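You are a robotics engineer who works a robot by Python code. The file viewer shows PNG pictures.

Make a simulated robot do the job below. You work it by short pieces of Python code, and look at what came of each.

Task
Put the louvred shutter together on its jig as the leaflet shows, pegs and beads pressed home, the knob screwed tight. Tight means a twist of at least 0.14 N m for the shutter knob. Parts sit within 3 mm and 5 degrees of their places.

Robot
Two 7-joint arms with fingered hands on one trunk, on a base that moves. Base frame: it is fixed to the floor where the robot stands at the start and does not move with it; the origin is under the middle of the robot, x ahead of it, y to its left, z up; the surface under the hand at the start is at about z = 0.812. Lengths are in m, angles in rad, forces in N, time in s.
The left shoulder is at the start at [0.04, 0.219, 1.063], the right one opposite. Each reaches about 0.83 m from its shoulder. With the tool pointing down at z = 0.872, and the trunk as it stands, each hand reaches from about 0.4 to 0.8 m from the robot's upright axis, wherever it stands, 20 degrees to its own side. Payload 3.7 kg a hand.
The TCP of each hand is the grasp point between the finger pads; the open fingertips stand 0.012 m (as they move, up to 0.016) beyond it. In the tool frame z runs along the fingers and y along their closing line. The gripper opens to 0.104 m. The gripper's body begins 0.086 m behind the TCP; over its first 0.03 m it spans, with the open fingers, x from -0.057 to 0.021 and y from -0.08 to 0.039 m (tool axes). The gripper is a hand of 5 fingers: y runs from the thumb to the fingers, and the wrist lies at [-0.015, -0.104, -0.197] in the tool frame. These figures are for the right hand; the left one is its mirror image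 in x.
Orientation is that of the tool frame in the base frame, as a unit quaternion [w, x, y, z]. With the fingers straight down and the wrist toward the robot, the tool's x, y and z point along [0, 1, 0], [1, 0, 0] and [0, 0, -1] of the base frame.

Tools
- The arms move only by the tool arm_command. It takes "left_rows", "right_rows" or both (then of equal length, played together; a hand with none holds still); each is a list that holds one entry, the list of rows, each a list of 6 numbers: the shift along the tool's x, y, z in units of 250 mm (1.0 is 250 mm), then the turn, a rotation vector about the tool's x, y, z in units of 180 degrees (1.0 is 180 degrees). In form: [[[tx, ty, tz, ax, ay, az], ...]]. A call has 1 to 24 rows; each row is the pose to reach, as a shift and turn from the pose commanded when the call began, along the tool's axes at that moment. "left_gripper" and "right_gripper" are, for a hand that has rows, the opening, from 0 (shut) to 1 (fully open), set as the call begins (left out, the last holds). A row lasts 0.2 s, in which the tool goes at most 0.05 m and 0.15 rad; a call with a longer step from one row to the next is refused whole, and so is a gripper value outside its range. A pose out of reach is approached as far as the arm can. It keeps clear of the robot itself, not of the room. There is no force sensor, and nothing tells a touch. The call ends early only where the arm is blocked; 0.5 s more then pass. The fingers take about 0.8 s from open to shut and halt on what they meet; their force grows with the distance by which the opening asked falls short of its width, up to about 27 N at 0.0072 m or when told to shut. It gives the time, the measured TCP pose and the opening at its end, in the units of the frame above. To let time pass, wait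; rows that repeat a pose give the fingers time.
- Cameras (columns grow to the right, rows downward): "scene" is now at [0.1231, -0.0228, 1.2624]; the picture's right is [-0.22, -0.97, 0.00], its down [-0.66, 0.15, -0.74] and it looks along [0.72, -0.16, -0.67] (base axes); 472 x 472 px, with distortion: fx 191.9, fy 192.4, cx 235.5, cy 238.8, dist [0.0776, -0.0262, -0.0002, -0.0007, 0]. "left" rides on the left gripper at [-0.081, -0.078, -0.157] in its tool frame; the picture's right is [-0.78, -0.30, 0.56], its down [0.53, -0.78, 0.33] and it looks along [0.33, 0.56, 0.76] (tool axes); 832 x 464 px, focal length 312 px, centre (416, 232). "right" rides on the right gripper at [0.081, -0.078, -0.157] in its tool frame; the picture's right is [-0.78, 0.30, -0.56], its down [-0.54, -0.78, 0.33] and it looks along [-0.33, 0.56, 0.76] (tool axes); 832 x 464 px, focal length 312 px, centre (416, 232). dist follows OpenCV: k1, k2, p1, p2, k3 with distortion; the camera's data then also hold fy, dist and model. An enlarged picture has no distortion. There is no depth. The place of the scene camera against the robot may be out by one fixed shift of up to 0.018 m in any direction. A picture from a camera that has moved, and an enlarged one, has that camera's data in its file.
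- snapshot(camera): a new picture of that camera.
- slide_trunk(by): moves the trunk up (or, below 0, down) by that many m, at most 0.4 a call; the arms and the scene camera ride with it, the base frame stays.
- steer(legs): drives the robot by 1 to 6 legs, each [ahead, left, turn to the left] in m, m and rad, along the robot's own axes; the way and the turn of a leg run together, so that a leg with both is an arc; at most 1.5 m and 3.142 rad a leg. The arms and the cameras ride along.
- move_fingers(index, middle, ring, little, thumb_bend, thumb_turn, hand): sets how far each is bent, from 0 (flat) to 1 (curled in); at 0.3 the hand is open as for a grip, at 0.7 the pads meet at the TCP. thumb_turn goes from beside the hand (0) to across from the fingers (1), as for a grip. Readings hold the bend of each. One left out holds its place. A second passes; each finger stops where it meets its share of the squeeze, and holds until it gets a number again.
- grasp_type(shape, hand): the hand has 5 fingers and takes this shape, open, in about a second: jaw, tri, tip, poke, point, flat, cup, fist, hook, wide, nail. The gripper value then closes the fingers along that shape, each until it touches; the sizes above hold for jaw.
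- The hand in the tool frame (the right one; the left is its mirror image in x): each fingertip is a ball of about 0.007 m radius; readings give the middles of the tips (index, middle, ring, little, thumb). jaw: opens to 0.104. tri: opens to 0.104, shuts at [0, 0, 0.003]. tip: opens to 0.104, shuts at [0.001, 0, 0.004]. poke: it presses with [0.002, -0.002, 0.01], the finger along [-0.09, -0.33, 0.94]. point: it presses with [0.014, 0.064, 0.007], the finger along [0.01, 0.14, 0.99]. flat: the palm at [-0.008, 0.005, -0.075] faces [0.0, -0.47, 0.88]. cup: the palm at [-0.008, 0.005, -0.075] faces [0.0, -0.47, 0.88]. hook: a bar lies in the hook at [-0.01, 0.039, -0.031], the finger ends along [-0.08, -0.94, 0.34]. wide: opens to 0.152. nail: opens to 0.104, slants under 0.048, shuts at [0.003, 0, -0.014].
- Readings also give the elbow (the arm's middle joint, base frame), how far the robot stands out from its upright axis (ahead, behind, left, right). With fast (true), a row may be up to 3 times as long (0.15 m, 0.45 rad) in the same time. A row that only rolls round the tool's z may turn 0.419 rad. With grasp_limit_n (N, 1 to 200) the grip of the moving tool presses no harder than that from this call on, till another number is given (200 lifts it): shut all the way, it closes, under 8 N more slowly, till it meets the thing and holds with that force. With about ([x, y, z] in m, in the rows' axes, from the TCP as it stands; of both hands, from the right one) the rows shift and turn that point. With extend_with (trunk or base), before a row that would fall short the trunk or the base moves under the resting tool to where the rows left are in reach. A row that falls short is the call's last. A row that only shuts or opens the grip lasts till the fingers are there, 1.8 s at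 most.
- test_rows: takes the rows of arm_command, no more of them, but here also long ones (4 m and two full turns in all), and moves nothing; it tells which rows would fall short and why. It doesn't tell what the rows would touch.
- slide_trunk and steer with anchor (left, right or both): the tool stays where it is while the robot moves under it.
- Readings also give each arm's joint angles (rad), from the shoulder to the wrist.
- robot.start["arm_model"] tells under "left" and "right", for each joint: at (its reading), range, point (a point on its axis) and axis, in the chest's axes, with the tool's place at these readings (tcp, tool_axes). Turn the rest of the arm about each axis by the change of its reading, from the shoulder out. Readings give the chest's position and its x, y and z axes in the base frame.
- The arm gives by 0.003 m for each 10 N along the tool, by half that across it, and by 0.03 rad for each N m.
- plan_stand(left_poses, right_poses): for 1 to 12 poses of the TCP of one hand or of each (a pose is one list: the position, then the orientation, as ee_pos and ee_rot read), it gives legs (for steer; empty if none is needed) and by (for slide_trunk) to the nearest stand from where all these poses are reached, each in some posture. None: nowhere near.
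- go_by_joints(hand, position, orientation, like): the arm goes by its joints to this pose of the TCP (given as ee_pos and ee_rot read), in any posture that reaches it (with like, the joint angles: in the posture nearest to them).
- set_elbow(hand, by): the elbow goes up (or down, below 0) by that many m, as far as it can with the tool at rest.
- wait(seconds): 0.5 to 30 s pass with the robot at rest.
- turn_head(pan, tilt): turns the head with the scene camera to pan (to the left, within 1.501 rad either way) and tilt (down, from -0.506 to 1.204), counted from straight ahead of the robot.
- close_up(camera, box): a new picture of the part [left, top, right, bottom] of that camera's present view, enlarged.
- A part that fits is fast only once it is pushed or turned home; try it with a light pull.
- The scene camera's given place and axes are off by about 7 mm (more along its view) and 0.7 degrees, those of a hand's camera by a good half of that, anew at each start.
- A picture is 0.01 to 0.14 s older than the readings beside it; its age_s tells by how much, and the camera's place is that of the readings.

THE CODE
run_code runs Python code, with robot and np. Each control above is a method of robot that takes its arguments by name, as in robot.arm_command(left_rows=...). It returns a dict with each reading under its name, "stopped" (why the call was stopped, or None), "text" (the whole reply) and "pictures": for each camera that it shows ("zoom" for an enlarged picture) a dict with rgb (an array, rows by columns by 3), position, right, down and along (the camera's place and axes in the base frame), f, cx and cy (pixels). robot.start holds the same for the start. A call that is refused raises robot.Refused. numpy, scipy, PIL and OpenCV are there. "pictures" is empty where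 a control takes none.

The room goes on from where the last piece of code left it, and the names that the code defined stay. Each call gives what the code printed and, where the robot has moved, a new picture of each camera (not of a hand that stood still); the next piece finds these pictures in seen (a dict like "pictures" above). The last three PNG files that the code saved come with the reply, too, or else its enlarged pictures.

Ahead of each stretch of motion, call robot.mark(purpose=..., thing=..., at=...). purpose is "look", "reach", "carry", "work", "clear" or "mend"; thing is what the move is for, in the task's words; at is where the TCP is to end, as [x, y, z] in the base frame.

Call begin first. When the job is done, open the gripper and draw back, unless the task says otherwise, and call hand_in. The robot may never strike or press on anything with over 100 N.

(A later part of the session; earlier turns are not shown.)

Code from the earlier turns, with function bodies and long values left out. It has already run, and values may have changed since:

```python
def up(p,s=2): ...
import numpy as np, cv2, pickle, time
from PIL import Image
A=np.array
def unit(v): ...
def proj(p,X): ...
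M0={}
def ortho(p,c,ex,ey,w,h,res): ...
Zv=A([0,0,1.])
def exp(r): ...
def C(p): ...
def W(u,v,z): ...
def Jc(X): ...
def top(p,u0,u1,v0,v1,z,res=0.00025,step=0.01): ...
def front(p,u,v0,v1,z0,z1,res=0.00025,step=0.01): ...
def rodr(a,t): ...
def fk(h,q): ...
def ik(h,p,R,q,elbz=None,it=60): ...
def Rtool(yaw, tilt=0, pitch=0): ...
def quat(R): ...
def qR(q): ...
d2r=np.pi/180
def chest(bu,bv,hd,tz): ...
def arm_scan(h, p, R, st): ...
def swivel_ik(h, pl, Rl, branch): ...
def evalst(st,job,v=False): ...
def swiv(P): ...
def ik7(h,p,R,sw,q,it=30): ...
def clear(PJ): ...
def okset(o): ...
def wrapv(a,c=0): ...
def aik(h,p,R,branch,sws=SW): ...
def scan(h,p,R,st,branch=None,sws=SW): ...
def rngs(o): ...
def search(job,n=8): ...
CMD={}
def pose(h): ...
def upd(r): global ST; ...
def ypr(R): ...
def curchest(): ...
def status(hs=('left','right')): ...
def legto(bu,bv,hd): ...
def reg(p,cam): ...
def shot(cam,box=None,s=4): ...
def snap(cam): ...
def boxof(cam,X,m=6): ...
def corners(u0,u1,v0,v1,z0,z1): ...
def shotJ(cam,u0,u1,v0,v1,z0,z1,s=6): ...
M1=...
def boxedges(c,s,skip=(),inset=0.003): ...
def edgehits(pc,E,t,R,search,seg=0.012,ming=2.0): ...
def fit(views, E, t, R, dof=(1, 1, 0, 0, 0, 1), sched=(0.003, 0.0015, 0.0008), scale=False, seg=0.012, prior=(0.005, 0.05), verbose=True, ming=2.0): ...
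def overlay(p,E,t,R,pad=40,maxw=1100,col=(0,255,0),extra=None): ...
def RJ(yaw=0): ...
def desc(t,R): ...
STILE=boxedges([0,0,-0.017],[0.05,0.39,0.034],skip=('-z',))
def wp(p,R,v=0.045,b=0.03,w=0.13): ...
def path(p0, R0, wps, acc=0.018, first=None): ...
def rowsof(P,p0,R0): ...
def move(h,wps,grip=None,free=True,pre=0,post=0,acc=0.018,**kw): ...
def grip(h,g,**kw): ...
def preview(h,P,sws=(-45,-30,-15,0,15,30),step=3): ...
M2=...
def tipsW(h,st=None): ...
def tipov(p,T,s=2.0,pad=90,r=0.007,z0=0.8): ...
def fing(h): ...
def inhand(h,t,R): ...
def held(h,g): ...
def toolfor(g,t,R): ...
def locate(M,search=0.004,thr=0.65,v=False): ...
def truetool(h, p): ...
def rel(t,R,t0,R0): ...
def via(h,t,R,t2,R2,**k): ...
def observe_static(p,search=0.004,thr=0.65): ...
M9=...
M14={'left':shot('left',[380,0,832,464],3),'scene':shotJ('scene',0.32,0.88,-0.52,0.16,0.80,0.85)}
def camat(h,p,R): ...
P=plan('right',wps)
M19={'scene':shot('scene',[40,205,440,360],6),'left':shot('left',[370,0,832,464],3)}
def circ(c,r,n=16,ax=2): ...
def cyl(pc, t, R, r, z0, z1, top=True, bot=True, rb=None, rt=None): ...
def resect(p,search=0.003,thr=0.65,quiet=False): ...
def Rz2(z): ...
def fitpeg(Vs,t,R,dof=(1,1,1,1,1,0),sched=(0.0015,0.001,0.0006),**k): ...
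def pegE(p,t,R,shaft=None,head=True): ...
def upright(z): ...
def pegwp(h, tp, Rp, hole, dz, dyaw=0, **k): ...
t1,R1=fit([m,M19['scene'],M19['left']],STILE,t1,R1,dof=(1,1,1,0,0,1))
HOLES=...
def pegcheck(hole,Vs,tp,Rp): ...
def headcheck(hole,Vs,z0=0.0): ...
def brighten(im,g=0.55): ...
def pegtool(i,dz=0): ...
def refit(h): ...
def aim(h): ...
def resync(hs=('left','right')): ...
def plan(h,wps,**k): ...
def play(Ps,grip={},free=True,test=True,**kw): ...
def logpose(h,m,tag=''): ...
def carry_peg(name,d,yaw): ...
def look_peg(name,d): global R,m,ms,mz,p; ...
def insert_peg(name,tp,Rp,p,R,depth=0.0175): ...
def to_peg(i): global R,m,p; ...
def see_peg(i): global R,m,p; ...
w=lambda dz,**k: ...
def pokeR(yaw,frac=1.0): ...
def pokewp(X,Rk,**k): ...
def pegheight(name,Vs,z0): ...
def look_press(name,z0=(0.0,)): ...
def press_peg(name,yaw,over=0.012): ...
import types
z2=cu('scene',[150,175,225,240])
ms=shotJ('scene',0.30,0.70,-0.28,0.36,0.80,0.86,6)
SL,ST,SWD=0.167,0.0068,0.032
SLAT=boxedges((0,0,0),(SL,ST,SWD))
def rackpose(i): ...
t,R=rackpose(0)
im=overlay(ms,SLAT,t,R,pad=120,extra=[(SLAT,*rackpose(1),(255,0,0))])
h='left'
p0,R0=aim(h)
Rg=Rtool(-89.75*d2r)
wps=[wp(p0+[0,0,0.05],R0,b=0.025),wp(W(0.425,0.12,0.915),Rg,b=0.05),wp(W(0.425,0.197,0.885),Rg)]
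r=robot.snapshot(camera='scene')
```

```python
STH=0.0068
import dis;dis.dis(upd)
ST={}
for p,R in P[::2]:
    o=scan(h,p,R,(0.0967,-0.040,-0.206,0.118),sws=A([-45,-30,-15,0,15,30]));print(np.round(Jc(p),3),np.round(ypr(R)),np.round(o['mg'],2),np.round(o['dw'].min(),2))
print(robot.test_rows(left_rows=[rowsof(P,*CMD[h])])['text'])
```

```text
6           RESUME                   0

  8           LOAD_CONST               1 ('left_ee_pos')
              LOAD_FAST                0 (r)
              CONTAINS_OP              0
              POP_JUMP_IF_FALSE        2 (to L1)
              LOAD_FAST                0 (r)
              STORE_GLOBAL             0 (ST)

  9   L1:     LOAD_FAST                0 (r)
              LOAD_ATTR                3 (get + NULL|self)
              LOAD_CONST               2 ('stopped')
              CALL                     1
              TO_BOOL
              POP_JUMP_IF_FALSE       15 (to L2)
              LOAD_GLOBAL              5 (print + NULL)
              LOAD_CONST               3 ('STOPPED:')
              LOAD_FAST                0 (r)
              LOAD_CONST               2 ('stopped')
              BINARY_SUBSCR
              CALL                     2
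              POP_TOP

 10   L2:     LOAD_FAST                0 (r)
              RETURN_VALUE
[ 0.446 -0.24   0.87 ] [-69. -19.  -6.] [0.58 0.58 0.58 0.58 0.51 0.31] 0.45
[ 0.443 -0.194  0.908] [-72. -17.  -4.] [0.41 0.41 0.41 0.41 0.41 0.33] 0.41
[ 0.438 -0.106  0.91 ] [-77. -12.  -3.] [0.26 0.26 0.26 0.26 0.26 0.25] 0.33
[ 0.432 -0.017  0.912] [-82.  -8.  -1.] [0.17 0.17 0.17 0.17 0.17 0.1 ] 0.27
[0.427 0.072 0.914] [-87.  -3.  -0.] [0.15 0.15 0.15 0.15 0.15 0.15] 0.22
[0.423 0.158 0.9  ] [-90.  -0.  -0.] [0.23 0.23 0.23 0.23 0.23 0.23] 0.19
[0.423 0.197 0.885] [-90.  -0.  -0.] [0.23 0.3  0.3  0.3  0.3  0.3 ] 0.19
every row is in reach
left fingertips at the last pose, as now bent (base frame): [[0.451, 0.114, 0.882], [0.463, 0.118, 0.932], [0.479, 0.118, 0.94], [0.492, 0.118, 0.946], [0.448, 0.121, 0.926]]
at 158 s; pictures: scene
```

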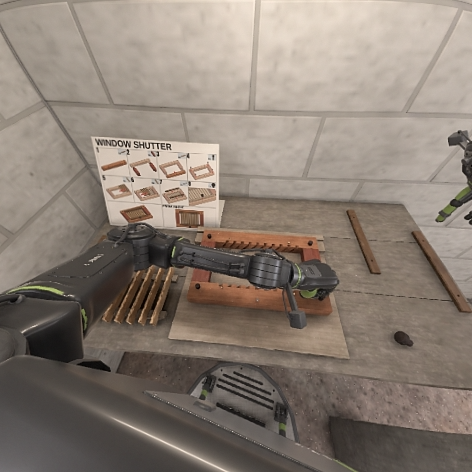

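```python
robot.mark(purpose='reach',thing='slat',at=[float(x) for x in W(0.425,0.197,0.836)])
move(h,wps)
upd(robot.grasp_type(shape='tri',hand='left'));status(['left']);fing('left')
m=shot('left',[250,0,832,464],2.5);resect(m);p,R=logpose('left',m)
ms=shotJ('scene',0.30,0.70,-0.28,0.36,0.80,0.86,6);resect(ms)
t,R=rackpose(0)
Image.fromarray(m['rgb']).save('a.png');Image.fromarray(ms['rgb']).save('b.png')
```

```text
left rows 13 read-aim mm [ 0.4  1.2 -0.4] mrad [-4.  -0.4 -1.6]
t 162.5 base [ 0.0967 -0.0399] -0.206 chest z 1.1795
left [0.4232 0.1985 0.8845] [-89.84  -0.11   0.01] w 0.0964 q [ 1.36   1.71  -1.754  2.238  1.948 -0.855 -1.11 ] sw 13 elb [0.225 0.481 1.181] clr [0.681 0.184 0.254]
   w 0.0964 bend [0.32, 0.33, 0.95, 0.96, 0.34, 0.97] tips [[-7.4, 56.1, 4.4], [9.2, 54.8, 4.0], [25.1, -6.9, -54.1], [37.2, -8.2, -61.8], [0.6, -56.7, 2.3]]
left resect n 71 corr [-0.41 -0.09  0.  ] [ 1.  -0.5 -1.2] med 0.25
true [422.8 198.4 884.5] [-89.78  -0.2   -0.01] true-aim [-2.2  1.4 -0.5] [-3.4  0.1 -0.4]
scene resect n 144 corr [ 0.28 -0.26  0.25] [ 0.3  0.6 -0.1] med 0.22
at 163 s; pictures: scene, left, a.png, b.png
```

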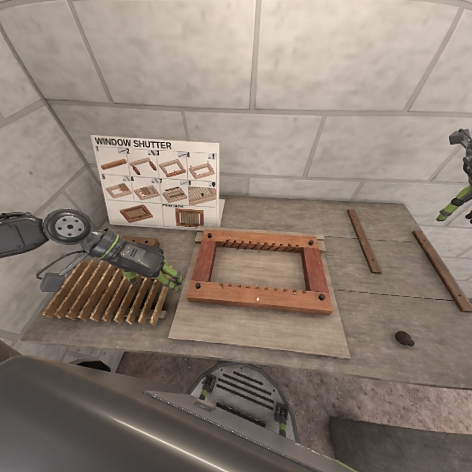

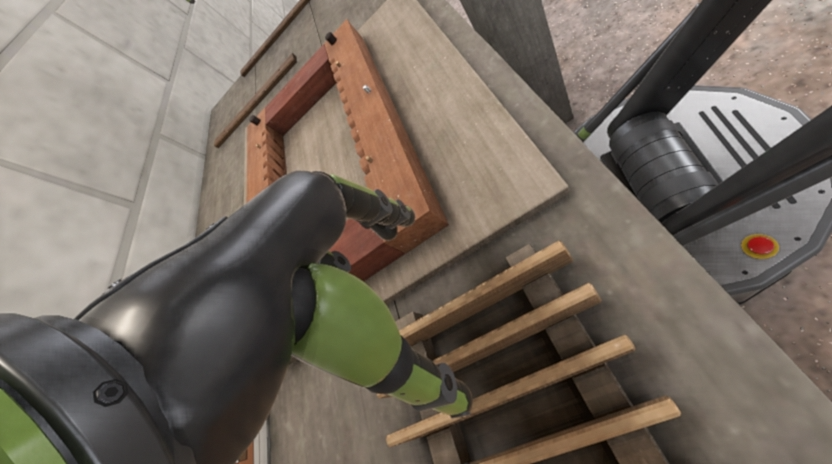

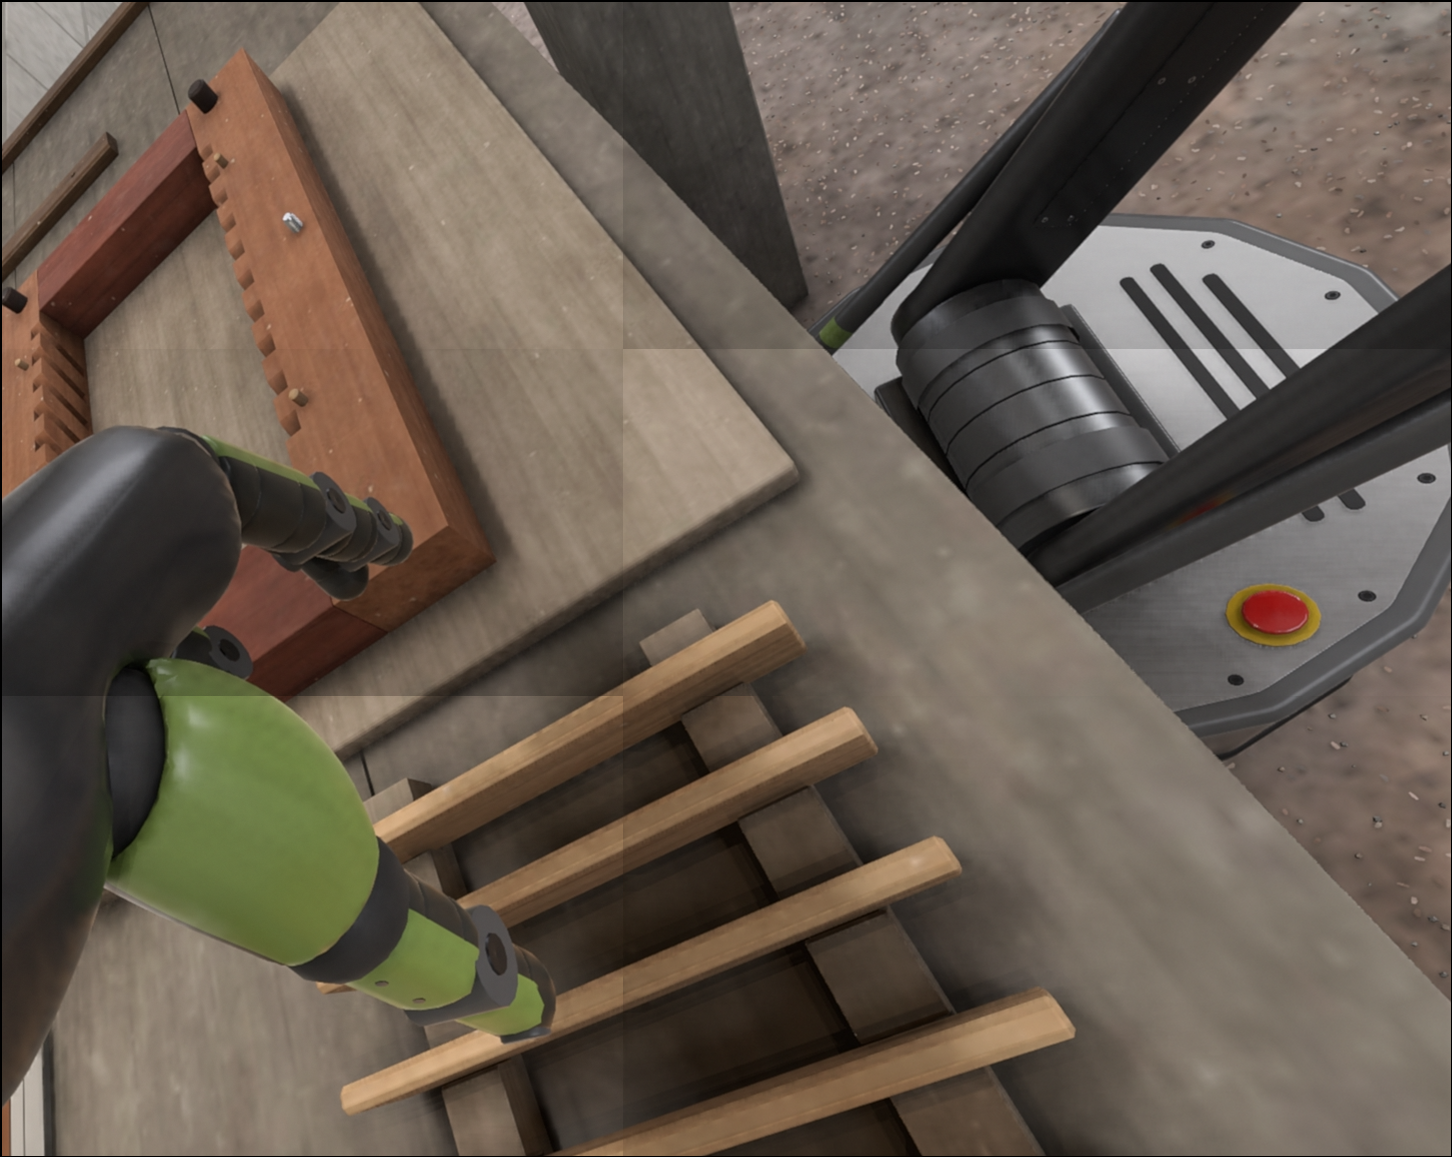

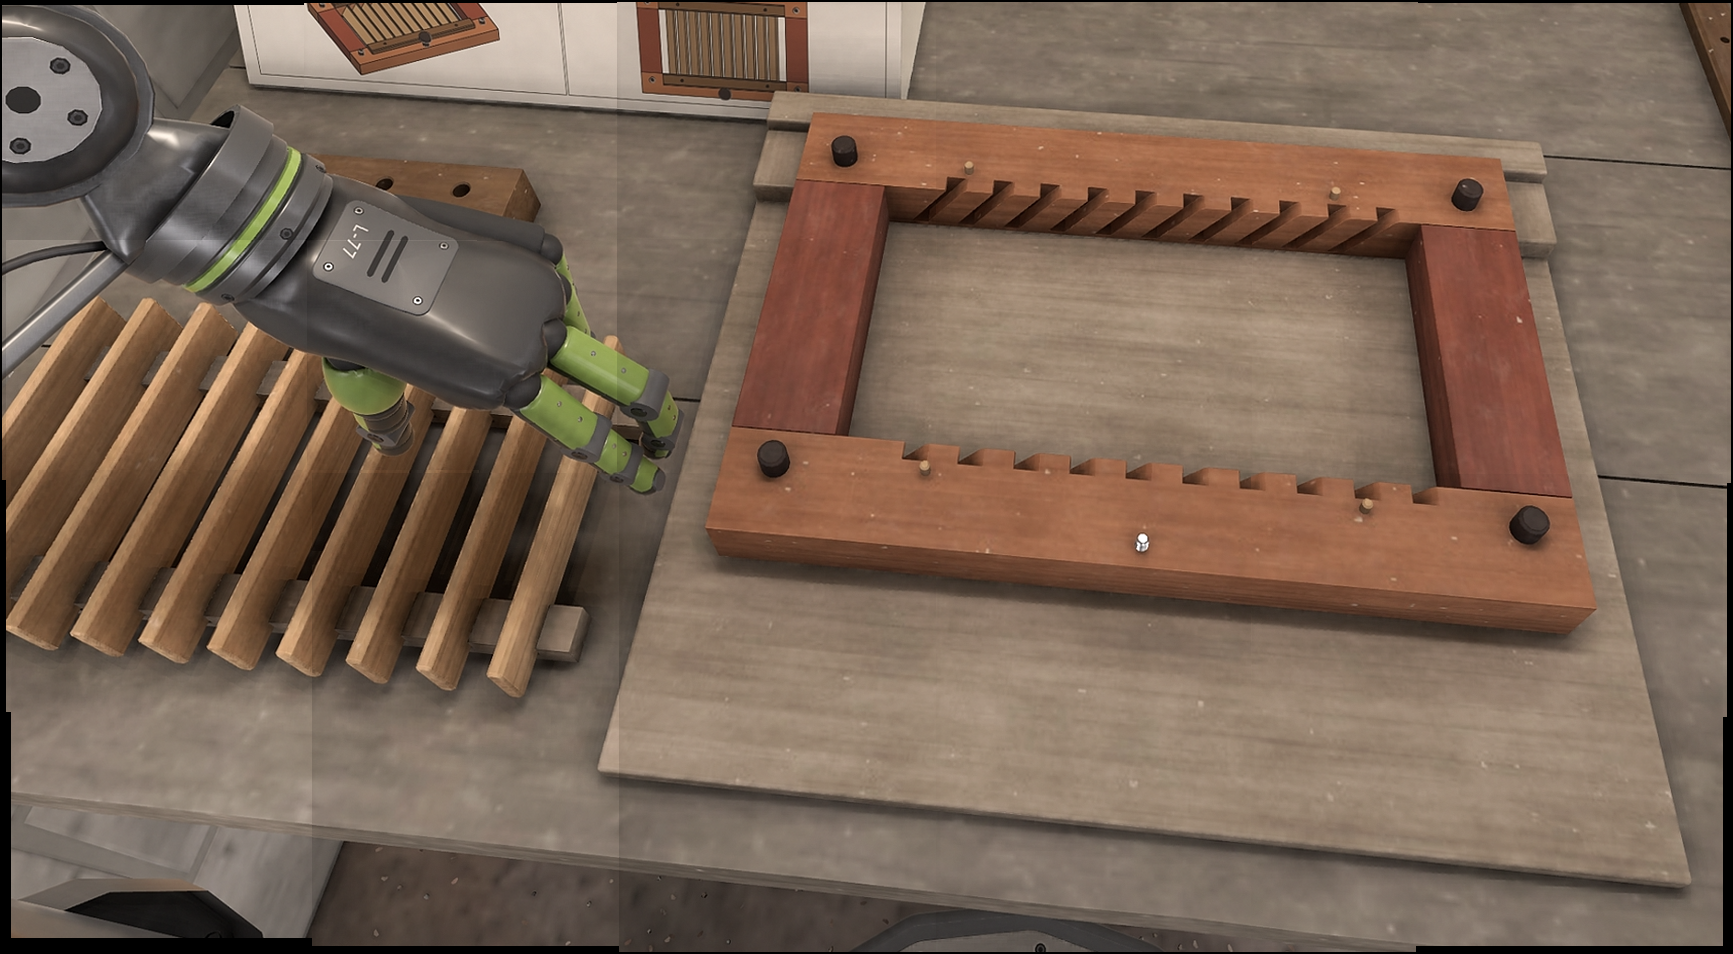

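```python
M20=dict(left=m,scene=ms)
t2s=t1+R1@A([-0.2,0.0004,0]);R2s=R1@exp([0,0,np.pi])
print(len(STILE),[np.round(e[0]*1000,1).tolist()+np.round(e[1]*1000,1).tolist() for e in STILE[:14]])
print(desc(t1,R1),HOLES)
z=shotJ('left',0.335,0.385,0.185,0.27,0.80,0.84,6);Image.fromarray(z['rgb']).save('a.png')
z2=shotJ('scene',0.335,0.385,0.185,0.27,0.80,0.84,6);Image.fromarray(up(z2,3)['rgb']).save('b.png');print(z['rgb'].shape,z2['rgb'].shape)
```

```text
8 [[-22.0, -195.0, 0.0, 22.0, -195.0, 0.0], [-22.0, 195.0, 0.0, 22.0, 195.0, 0.0], [-25.0, -192.0, 0.0, -25.0, 192.0, 0.0], [25.0, -192.0, 0.0, 25.0, 192.0, 0.0], [-25.0, -195.0, -31.0, -25.0, -195.0, -3.0], [-25.0, 195.0, -31.0, -25.0, 195.0, -3.0], [25.0, -195.0, -31.0, 25.0, -195.0, -3.0], [25.0, 195.0, -31.0, 25.0, 195.0, -3.0]]
(array([636.96, -72.8 , 845.98]), array([0.25, 0.  , 0.  ])) {'FL': array([ 0.6354, -0.0201,  0.846 ]), 'FR': array([ 0.5743, -0.3545,  0.846 ]), 'NL': array([0.4544, 0.0133, 0.846 ]), 'NR': array([ 0.3933, -0.3212,  0.846 ])}
Traceback (most recent call last):
  File "code103", line 6, in <module>
    z2=shotJ('scene',0.335,0.385,0.185,0.27,0.80,0.84,6);Image.fromarray(up(z2,3)['rgb']).save('b.png');print(z['rgb'].shape,z2['rgb'].shape)
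                                                                         ~~~~~~~~^^^^^^^
IndexError: only integers, slices (`:`), ellipsis (`...`), numpy.newaxis (`None`) and integer or boolean arrays are valid indices
at 163 s; pictures: a.png
```

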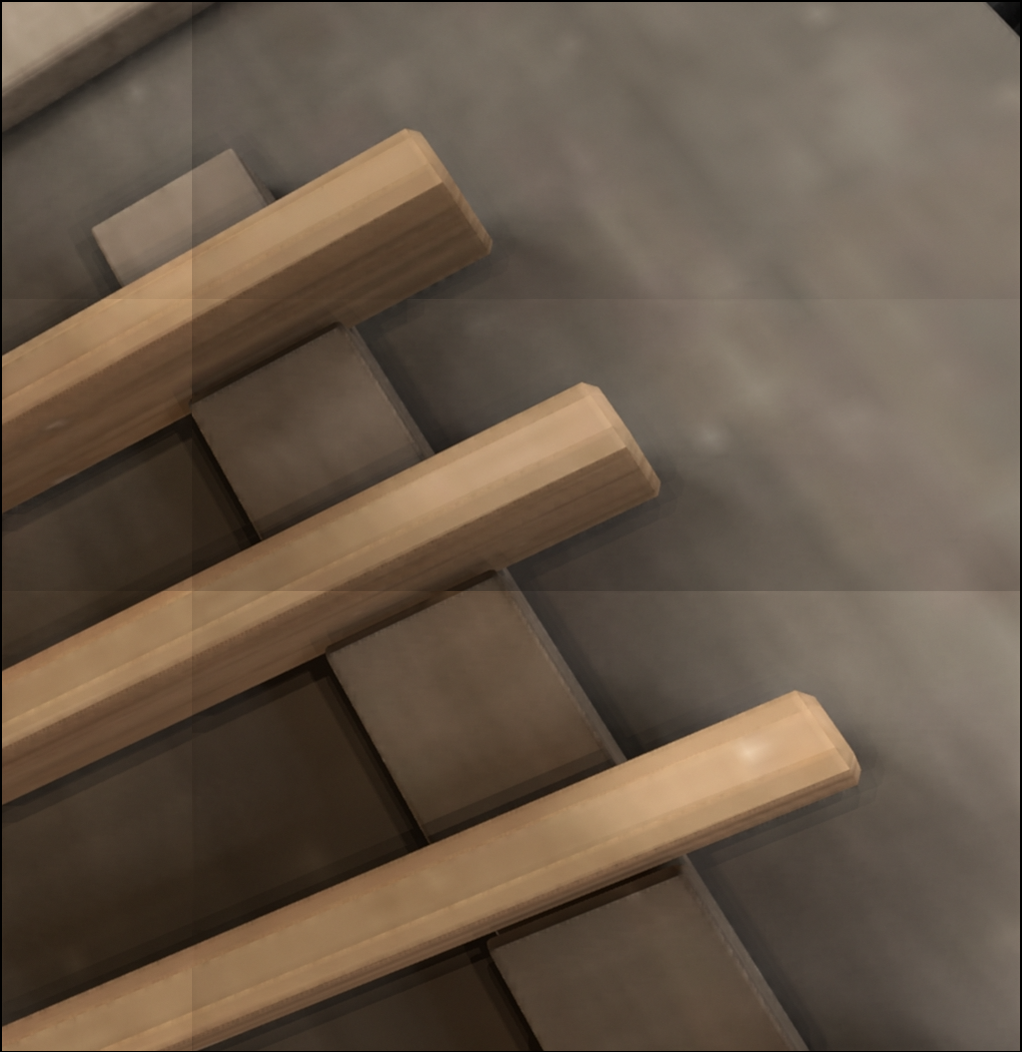

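```python
import itertools
from scipy.spatial import ConvexHull
def hullE(Vx,minlen=0.0025,inset=0.0006):
    Hh=ConvexHull(Vx);E=[]
    for i,(s_,nb) in enumerate(zip(Hh.simplices,Hh.neighbors)):
        for j in nb:
            if j<i or Hh.equations[i,:3]@Hh.equations[j,:3]>0.9999: continue
            a,b=Vx[list(set(s_)&set(Hh.simplices[j]))];l=np.linalg.norm(b-a)
            if l<minlen: continue
            e=(b-a)/l*min(inset if l<0.01 else 0.002,l/4);E.append((a+e,b-e,Hh.equations[i,:3],Hh.equations[j,:3]))
    return E
def chamE(size,c):
    hs=A(size)/2;Vx=[]
    for sg in itertools.product((-1,1),repeat=3):
        for a in range(3): Vx.append(A(sg)*(hs-c*(1-np.eye(3)[a])))
    return hullE(A(Vx))
def sil(p,E,t,R,keep=None):
    cp=R.T@(C(p)['position']-t);o=[]
    for a,b,n1,n2 in E:
        vw=unit(cp-(a+b)/2)
        if (vw@n1)*(vw@n2)<0:
            n=max(1,int(round(np.linalg.norm(b-a)/0.012)))
            for i in range(n):
                a2,b2=a+(b-a)*i/n,a+(b-a)*(i+1)/n
                if keep is None or keep((a2+b2)/2): o.append((a2,b2,None,None))
    return o
def fitdims(items,x0,mk,s=0.0008):
    pass
for L_,T_,c_ in [(0.167,0.0068,0.0015),(0.167,0.007,0.0015),(0.166,0.007,0.0015)]:
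    E=chamE((L_,T_,0.032),c_);print(L_,T_,c_)
    for i in range(4):
        t,R=rackpose(i);kp=lambda q:(q[2]>-0.01 or abs(abs(q[0])-0.05)>0.016)
        Vs=[z,ms,M19['left'],M14['left'],M19['scene']]
        t,R=fit(Vs,[sil(p,E,t,R,kp) for p in Vs],t,R,dof=(1,1,1,1,0,1),sched=(0.0015,0.0008,0.0005));print('   ',i,desc(t,R))
Image.fromarray(overlay(z,sil(z,E,t,R),t,R,extra=[(E,*rackpose(0),(255,0,0))],pad=1000)).save('a.png')
Image.fromarray(overlay(M19['left'],sil(M19['left'],E,t,R),t,R,pad=60)).save('b.png')
```

```text
0.167 0.0068 0.0015
fit n [7, 22, 24, 24, 25] inl 0.89 mad 0.041 sd [0.07 0.02 0.07 1.54 0.46] 
    0 (array([425.45, 196.9 , 822.1 ]), array([0.24, 0.  , 0.36]))
fit n [10, 22, 24, 21, 26] inl 0.83 mad 0.063 sd [0.13 0.03 0.09 2.26 0.46] 
    1 (array([424.91, 227.82, 822.29]), array([ 0.21, -0.  ,  0.12]))
fit n [9, 17, 20, 23, 25] inl 0.87 mad 0.093 sd [0.07 0.04 0.11 1.9  0.58] 
    2 (array([425.03, 258.97, 822.06]), array([ 0.23,  0.  , -0.15]))
fit n [19, 12, 14, 23] inl 0.85 mad 0.098 sd [0.09 0.08 0.19 2.56 1.  ] 
    3 (array([424.68, 290.02, 822.06]), array([ 0.16, -0.  , -0.07]))
0.167 0.007 0.0015
fit n [8, 21, 24, 24, 25] inl 0.89 mad 0.075 sd [0.08 0.03 0.08 2.01 0.52] 
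    0 (array([425.43, 196.92, 822.02]), array([0.24, 0.  , 0.26]))
fit n [10, 22, 22, 22, 25] inl 0.78 mad 0.092 sd [0.1  0.05 0.1  3.25 0.56] 
    1 (array([425.15, 227.91, 822.1 ]), array([ 0.24, -0.  ,  0.23]))
fit n [10, 17, 24, 23, 25] inl 0.89 mad 0.087 sd [0.07 0.03 0.11 1.81 0.51] 
    2 (array([425.03, 258.96, 822.09]), array([ 0.25, -0.  ,  0.2 ]))
fit n [18, 13, 13, 23] inl 0.91 mad 0.109 sd [0.09 0.09 0.2  2.85 1.07] 
    3 (array([424.71, 290.01, 822.06]), array([0.15, 0.  , 0.39]))
0.166 0.007 0.0015
fit n [8, 20, 23, 24, 24] inl 0.81 mad 0.074 sd [0.08 0.03 0.08 1.95 0.53] 
    0 (array([424.96, 196.91, 822.02]), array([0.24, 0.  , 0.23]))
fit n [10, 21, 25, 25, 23] inl 0.75 mad 0.048 sd [0.09 0.02 0.1  1.71 0.4 ] 
    1 (array([424.45, 227.52, 821.99]), array([ 0.23, -0.  , -1.42]))
fit n [9, 18, 17, 21, 23] inl 0.85 mad 0.092 sd [0.09 0.04 0.11 2.08 0.62] 
    2 (array([424.3 , 258.98, 822.08]), array([0.24, 0.  , 0.3 ]))
fit n [20, 15, 15, 20] inl 0.86 mad 0.085 sd [0.11 0.07 0.17 2.33 0.84] 
    3 (array([425.72, 290.01, 822.06]), array([0.19, 0.  , 0.3 ]))
at 163 s; pictures: a.png, b.png
```

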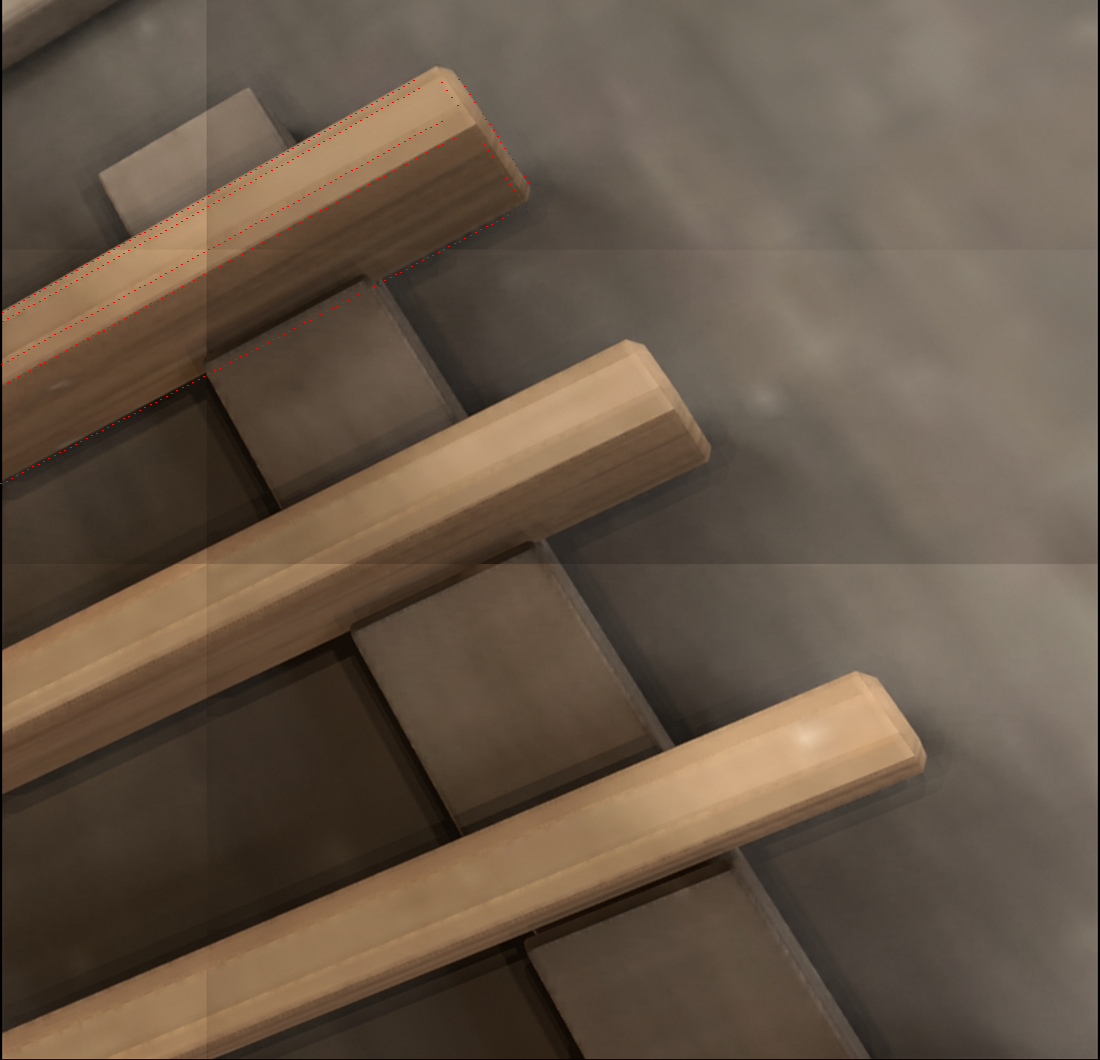

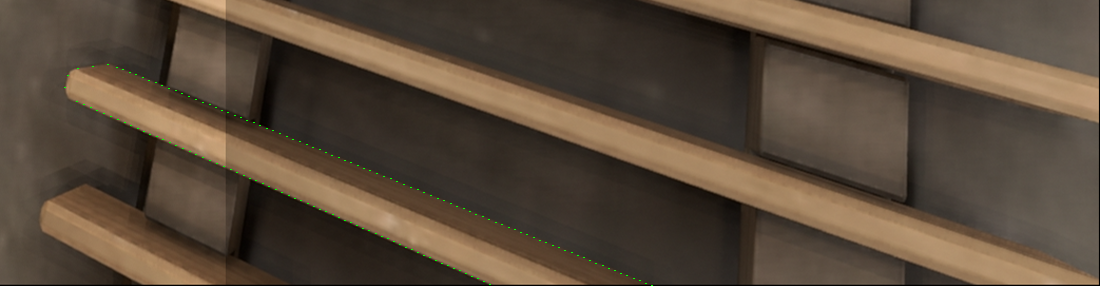

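```python
E=chamE((0.1665,0.007,0.032),0.0015)
def rackpose(i): return W(0.4252-0.00013*i,0.1969+0.031*i,0.822),RJ(0.25*d2r)
zf=shotJ('left',0.47,0.52,0.22,0.33,0.80,0.84,6)
for i in range(4):
    t,R=rackpose(i)
    for sg in(-1,1):
        for nm,p in dict(z=z,zf=zf,m=m,ms=ms,l19=M19['left'],s19=M19['scene'],l0=M0['left']).items():
            Es=[e for e in sil(p,E,t,R) if sg*(e[0][0]+e[1][0])/2>0.081]
            hs=edgehits(C(p),Es,t,R,0.001,0.006,4.0);o=[]
            for Xm,uv,nn,sc in hs:
                X=t+R@Xm;g=(proj(C(p),X+R[:,0]*0.001*sg)-proj(C(p),X))@nn
                if abs(g)>0.6*sc*0.001: o.append((uv-proj(C(p),X))@nn/g)
            if o: print(i,sg,nm,np.round(o,2),end=' | ')
        print()
Vs=[ms,m]
for nm,(t,R) in dict(s1=(t1,R1),s2=(t2s,R2s)).items():
    tt,RR=fit(Vs,STILE,t,R,dof=(1,1,0,0,0,1),sched=(0.0015,0.0008));print(nm,desc(tt,RR),np.round(R1.T@(tt-t1)*1000,2))
```

```text
0 -1 z [-0.04 -0.03 -0.02 -0.02 -0.01] | 0 -1 m [ 0.38 -0.51 -0.57 -0.56] | 0 -1 ms [ 0.41 -1.16  0.64  0.54] | 0 -1 s19 [0.33 0.61 0.55 0.55] | 0 -1 l0 [-0.37] | 
0 1 ms [0.63 0.76 0.66 2.26] | 0 1 l19 [0.39] | 0 1 s19 [0.51 0.86 0.63 0.86 0.78] | 0 1 l0 [0.67 0.76 0.74 0.36] | 
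1 -1 z [0.02 0.03 0.04 0.04 0.05] | 1 -1 m [0.43 0.44] | 1 -1 ms [0.45 0.62 0.63] | 1 -1 s19 [0.36 0.54 0.49 0.52 0.51] | 
1 1 zf [1.04] | 1 1 m [0.69] | 1 1 ms [-1.26  1.9  -0.3  -1.56] | 1 1 l19 [0.39] | 1 1 s19 [0.77 0.97 0.85 0.83] | 1 1 l0 [0.37] | 
2 -1 z [0.07 0.13 0.16 0.15 0.16] | 2 -1 m [0.41] | 2 -1 ms [0.39 0.65 0.62] | 2 -1 s19 [0.39 0.54 0.5  0.51 0.5 ] | 
2 1 m [0.58] | 2 1 l19 [0.4] | 2 1 s19 [0.44 0.77 0.75 0.74] | 2 1 l0 [0.28] | 
3 -1 m [0.53 0.52 0.5  0.49 0.44] | 3 -1 ms [0.36 0.55 0.53 0.57] | 3 -1 s19 [0.35 0.5  0.47 0.52 0.51] | 
3 1 ms [1.43 0.87] | 3 1 l19 [0.44] | 3 1 s19 [0.79 0.72 0.76 0.61 0.38] | 3 1 l0 [0.29] | 
fit n [69, 20] inl 0.82 mad 0.125 sd [0.04 0.07 0.39] 
s1 (array([636.95, -72.91, 845.98]), array([0.27, 0.  , 0.  ])) [-0.01 -0.11  0.  ]
fit n [72, 67] inl 0.90 mad 0.088 sd [0.02 0.05 0.19] 
s2 (array([436.41, -73.55, 845.98]), array([-179.76,    0.  ,    0.  ])) [-200.56    0.13    0.  ]
at 163 s; pictures: 1015_zoom.png, 1016_zoom.png, 1017_zoom.png
```

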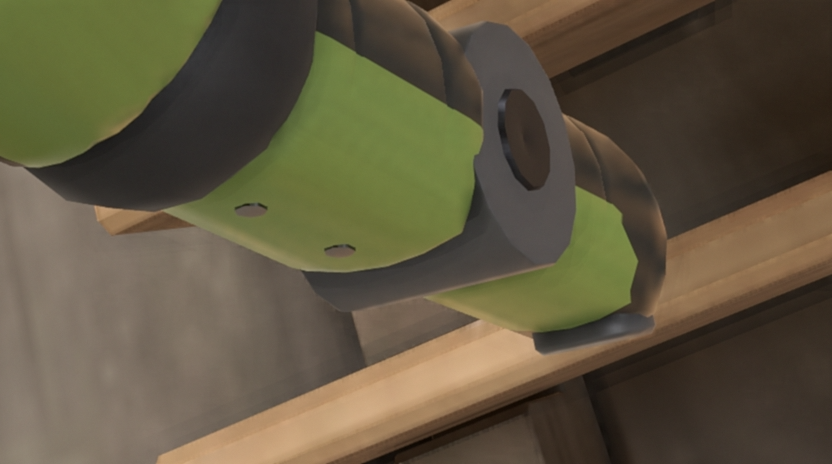

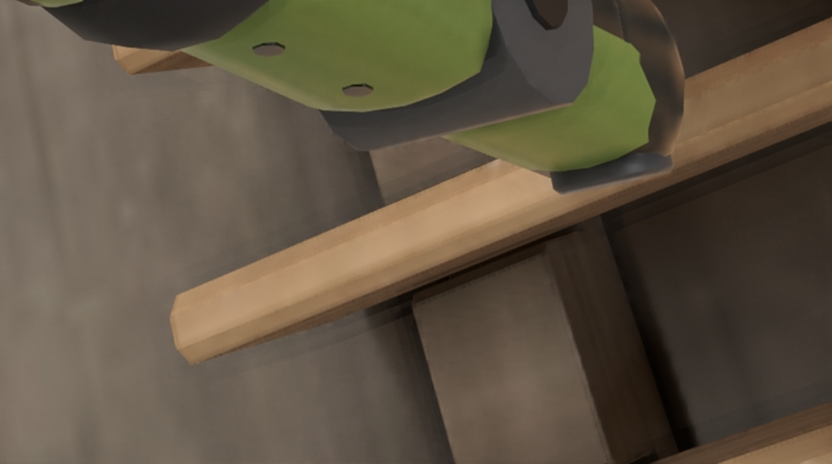

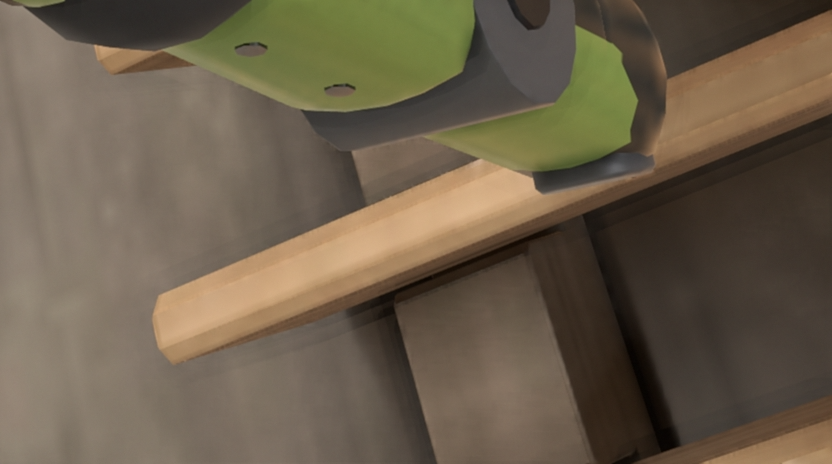

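```python
SLAT=chamE((0.1675,0.007,0.032),0.0015)
RF=RJ(0.26*d2r);tF=W(0.53668,-0.07323,0.846)   # centre of the frame's top
LEAN=35*d2r
RS=RF@exp([LEAN,0,0]);DS=RS[:,2];print(Jc(DS))
def slot(k,s=0.0): return tF+RF@A([0,0.117-0.026*k,-0.017])+DS*(0.0012+s),RS
zs=shotJ('scene',0.60,0.64,-0.23,0.08,0.812,0.85,6);zs['pid']=ms['pid']
pc=C(zs);uf=Jc(tF+RF@A([0.07528,0,0]))[0]
im=ortho(pc,tF+RF@A([0.07528,-0.005,-0.017]),-RF[:,1],-Zv,0.29,0.046,0.00018)
im=np.ascontiguousarray(brighten(im))
def px(X): q=RF.T@(X-tF);return (im.shape[1]/2-(q[1]+0.005)/0.00018,im.shape[0]/2-(q[2]+0.017)/0.00018)
for k in range(10):
    t,R=slot(k)
    for sg in(-1,1):
        for s in np.linspace(-0.016,0.024,14):
            x,y=px(t+R@A([0,sg*0.0035,s]));cv2.circle(im,(int(round(x)),int(round(y))),1,(0,255,0),-1)
im2=np.vstack([cv2.resize(im[:,:im.shape[1]//2],None,fx=2,fy=2),cv2.resize(im[:,im.shape[1]//2:im.shape[1]//2*2],None,fx=2,fy=2)])
Image.fromarray(im2).save('a.png')
for n in HOLES:
    try: pegheight(n,[ms,m],0.0)
    except Exception as e: print(n,e)
```

```text
[ 0.0026 -0.5736  0.8192]
FL 'float' object is not iterable
FR 'float' object is not iterable
NL 'float' object is not iterable
NR 'float' object is not iterable
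at 163 s; pictures: a.png
```

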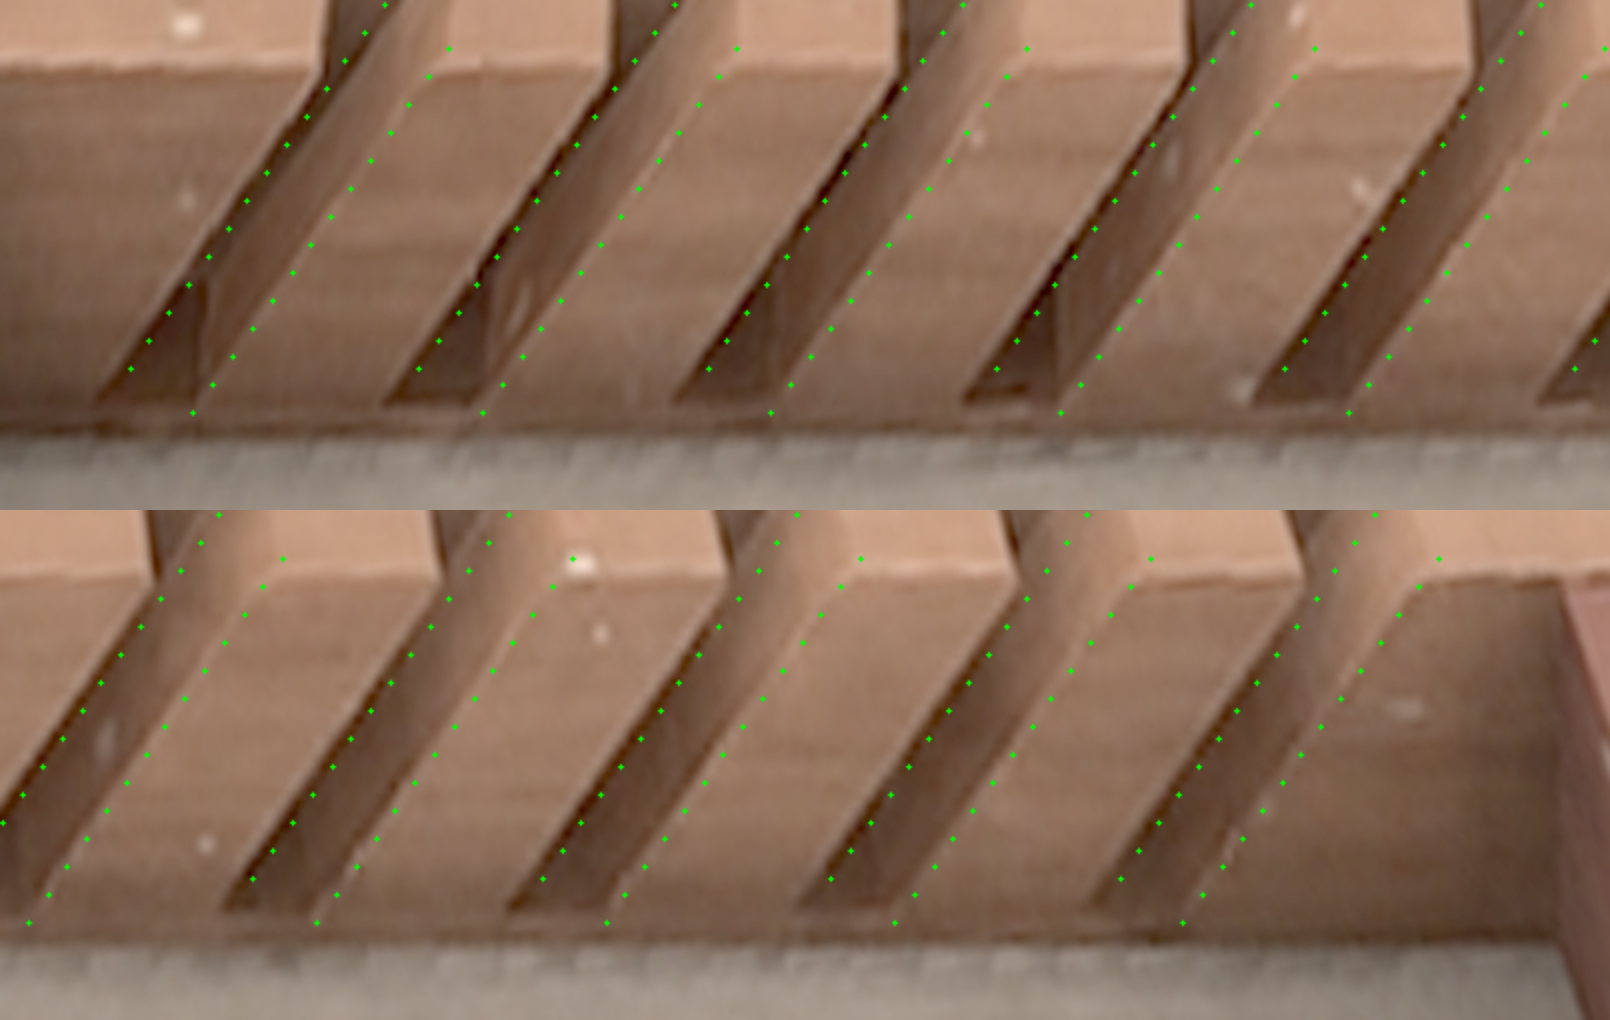

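```python
def slot(k,s=0.0): return tF+RF@A([0,0.11735-0.026*k,-0.017])+DS*(0.0012+s),RS
for n in HOLES:
    try: print(n,pegheight(n,[ms,m] if n!='FL' and n!='NL' else [ms],(0.0,)))
    except Exception as e: print(n,e)
ims=[]
for n in HOLES:
    j=Jc(HOLES[n]);zz=shotJ('scene',j[0]-0.015,j[0]+0.015,j[1]-0.015,j[1]+0.015,0.84,0.865,6);ims.append(cv2.resize(brighten(zz['rgb']),(450,450),interpolation=cv2.INTER_CUBIC))
j=Jc(HOLES['NR']);zz=shotJ('left',j[0]-0.015,j[0]+0.015,j[1]-0.015,j[1]+0.015,0.84,0.865,6);ims.append(cv2.resize(brighten(zz['rgb']),(450,450),interpolation=cv2.INTER_CUBIC))
j=Jc(HOLES['FR']);zz=shotJ('left',j[0]-0.015,j[0]+0.015,j[1]-0.015,j[1]+0.015,0.84,0.865,6);ims.append(cv2.resize(brighten(zz['rgb']),(450,450),interpolation=cv2.INTER_CUBIC))
Image.fromarray(np.vstack([np.hstack(ims[:3]),np.hstack(ims[3:])])).save('a.png')
```

```text
FL head above seat mm 0.41
FL [ 0.6354 -0.0201  0.8594]
FR head above seat mm 0.55
FR [ 0.5743 -0.3545  0.8595]
NL head above seat mm -1.15
NL [0.4544 0.0133 0.8578]
NR head above seat mm 0.54
NR [ 0.3933 -0.3212  0.8595]
at 163 s; pictures: a.png
```

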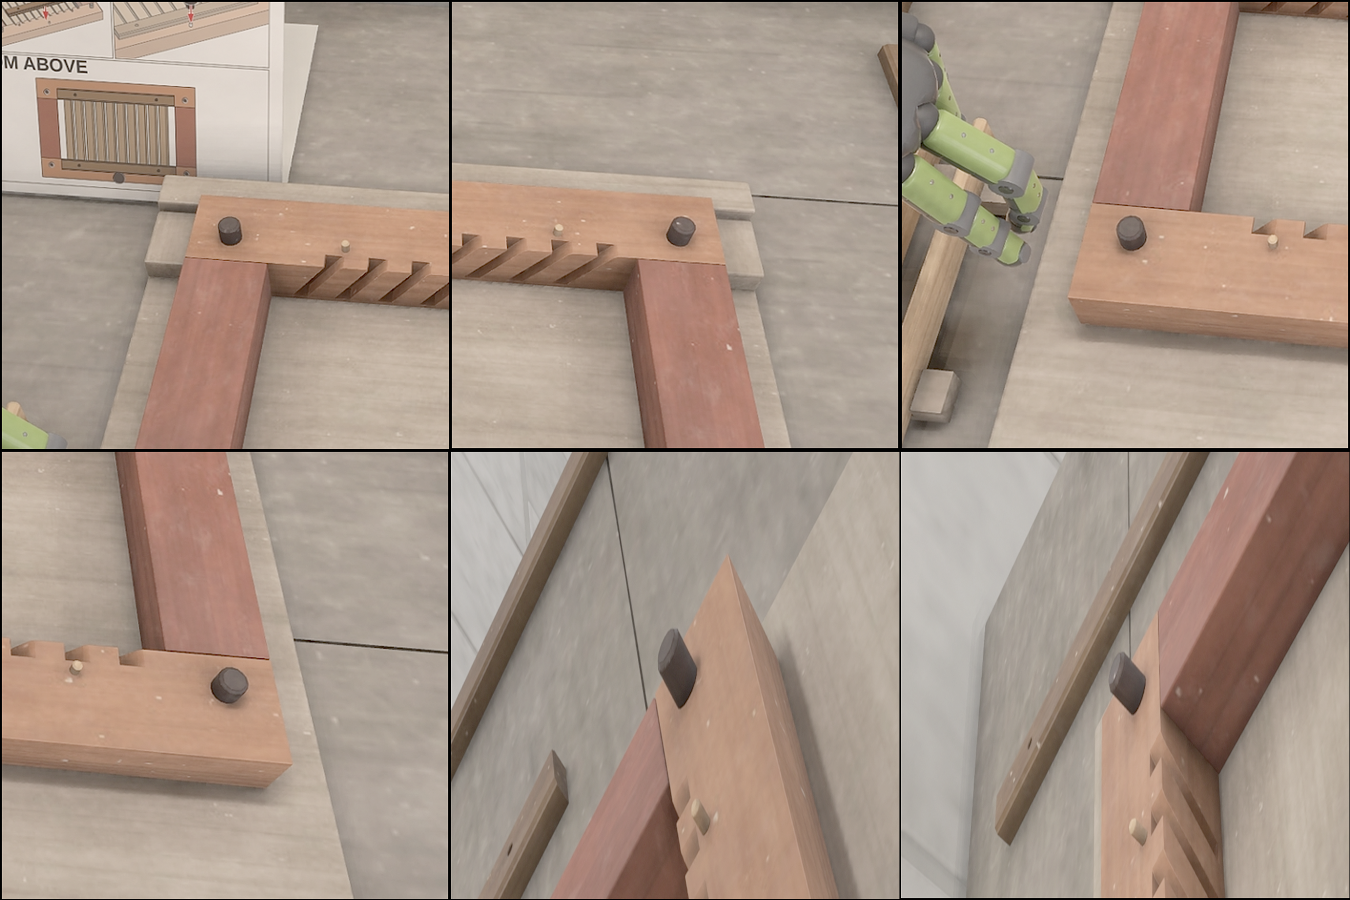

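```python
def sametime(z,m): z['pid']=m['pid'];return z
def gpose(i,dz=0):
    t,R=rackpose(i);return t+A([0,0,0.016-0.0015+dz]),Rtool(-89.75*d2r)
pg,Rg=gpose(0)
move(h,[wp(pg+[0,0,0.017],Rg,v=0.012)],grip=0.013/0.104,grasp_limit_n=12)
fing(h)
m=shot('left',[350,120,832,464],3);resect(m);p,R=logpose('left',m)
zs=shotJ('scene',0.34,0.51,0.16,0.27,0.80,0.89,6)
Image.fromarray(m['rgb']).save('a.png');Image.fromarray(up(zs,2)).save('b.png')
```

```text
left rows 3 read-aim mm [ 0.2 -0.8 -0.8] mrad [-2.  -0.2 -1.6]
   w 0.0111 bend [0.65, 0.65, 0.95, 0.96, 0.65, 1.0] tips [[-9.3, 13.1, 4.1], [7.8, 12.9, 4.3], [24.7, -7.2, -55.7], [36.2, -8.3, -61.6], [-0.4, -14.2, 3.0]]
left resect n 3 corr [ 0.49  0.54 -0.58] [0.3 0.  0.3] med 0.24
true [425.9 196.6 852.1] [-89.81  -0.21  -0.04] true-aim [ 0.7 -0.2 -1.3] [-3.5  0.8 -1.1]
at 164 s; pictures: scene, left, a.png, b.png
```

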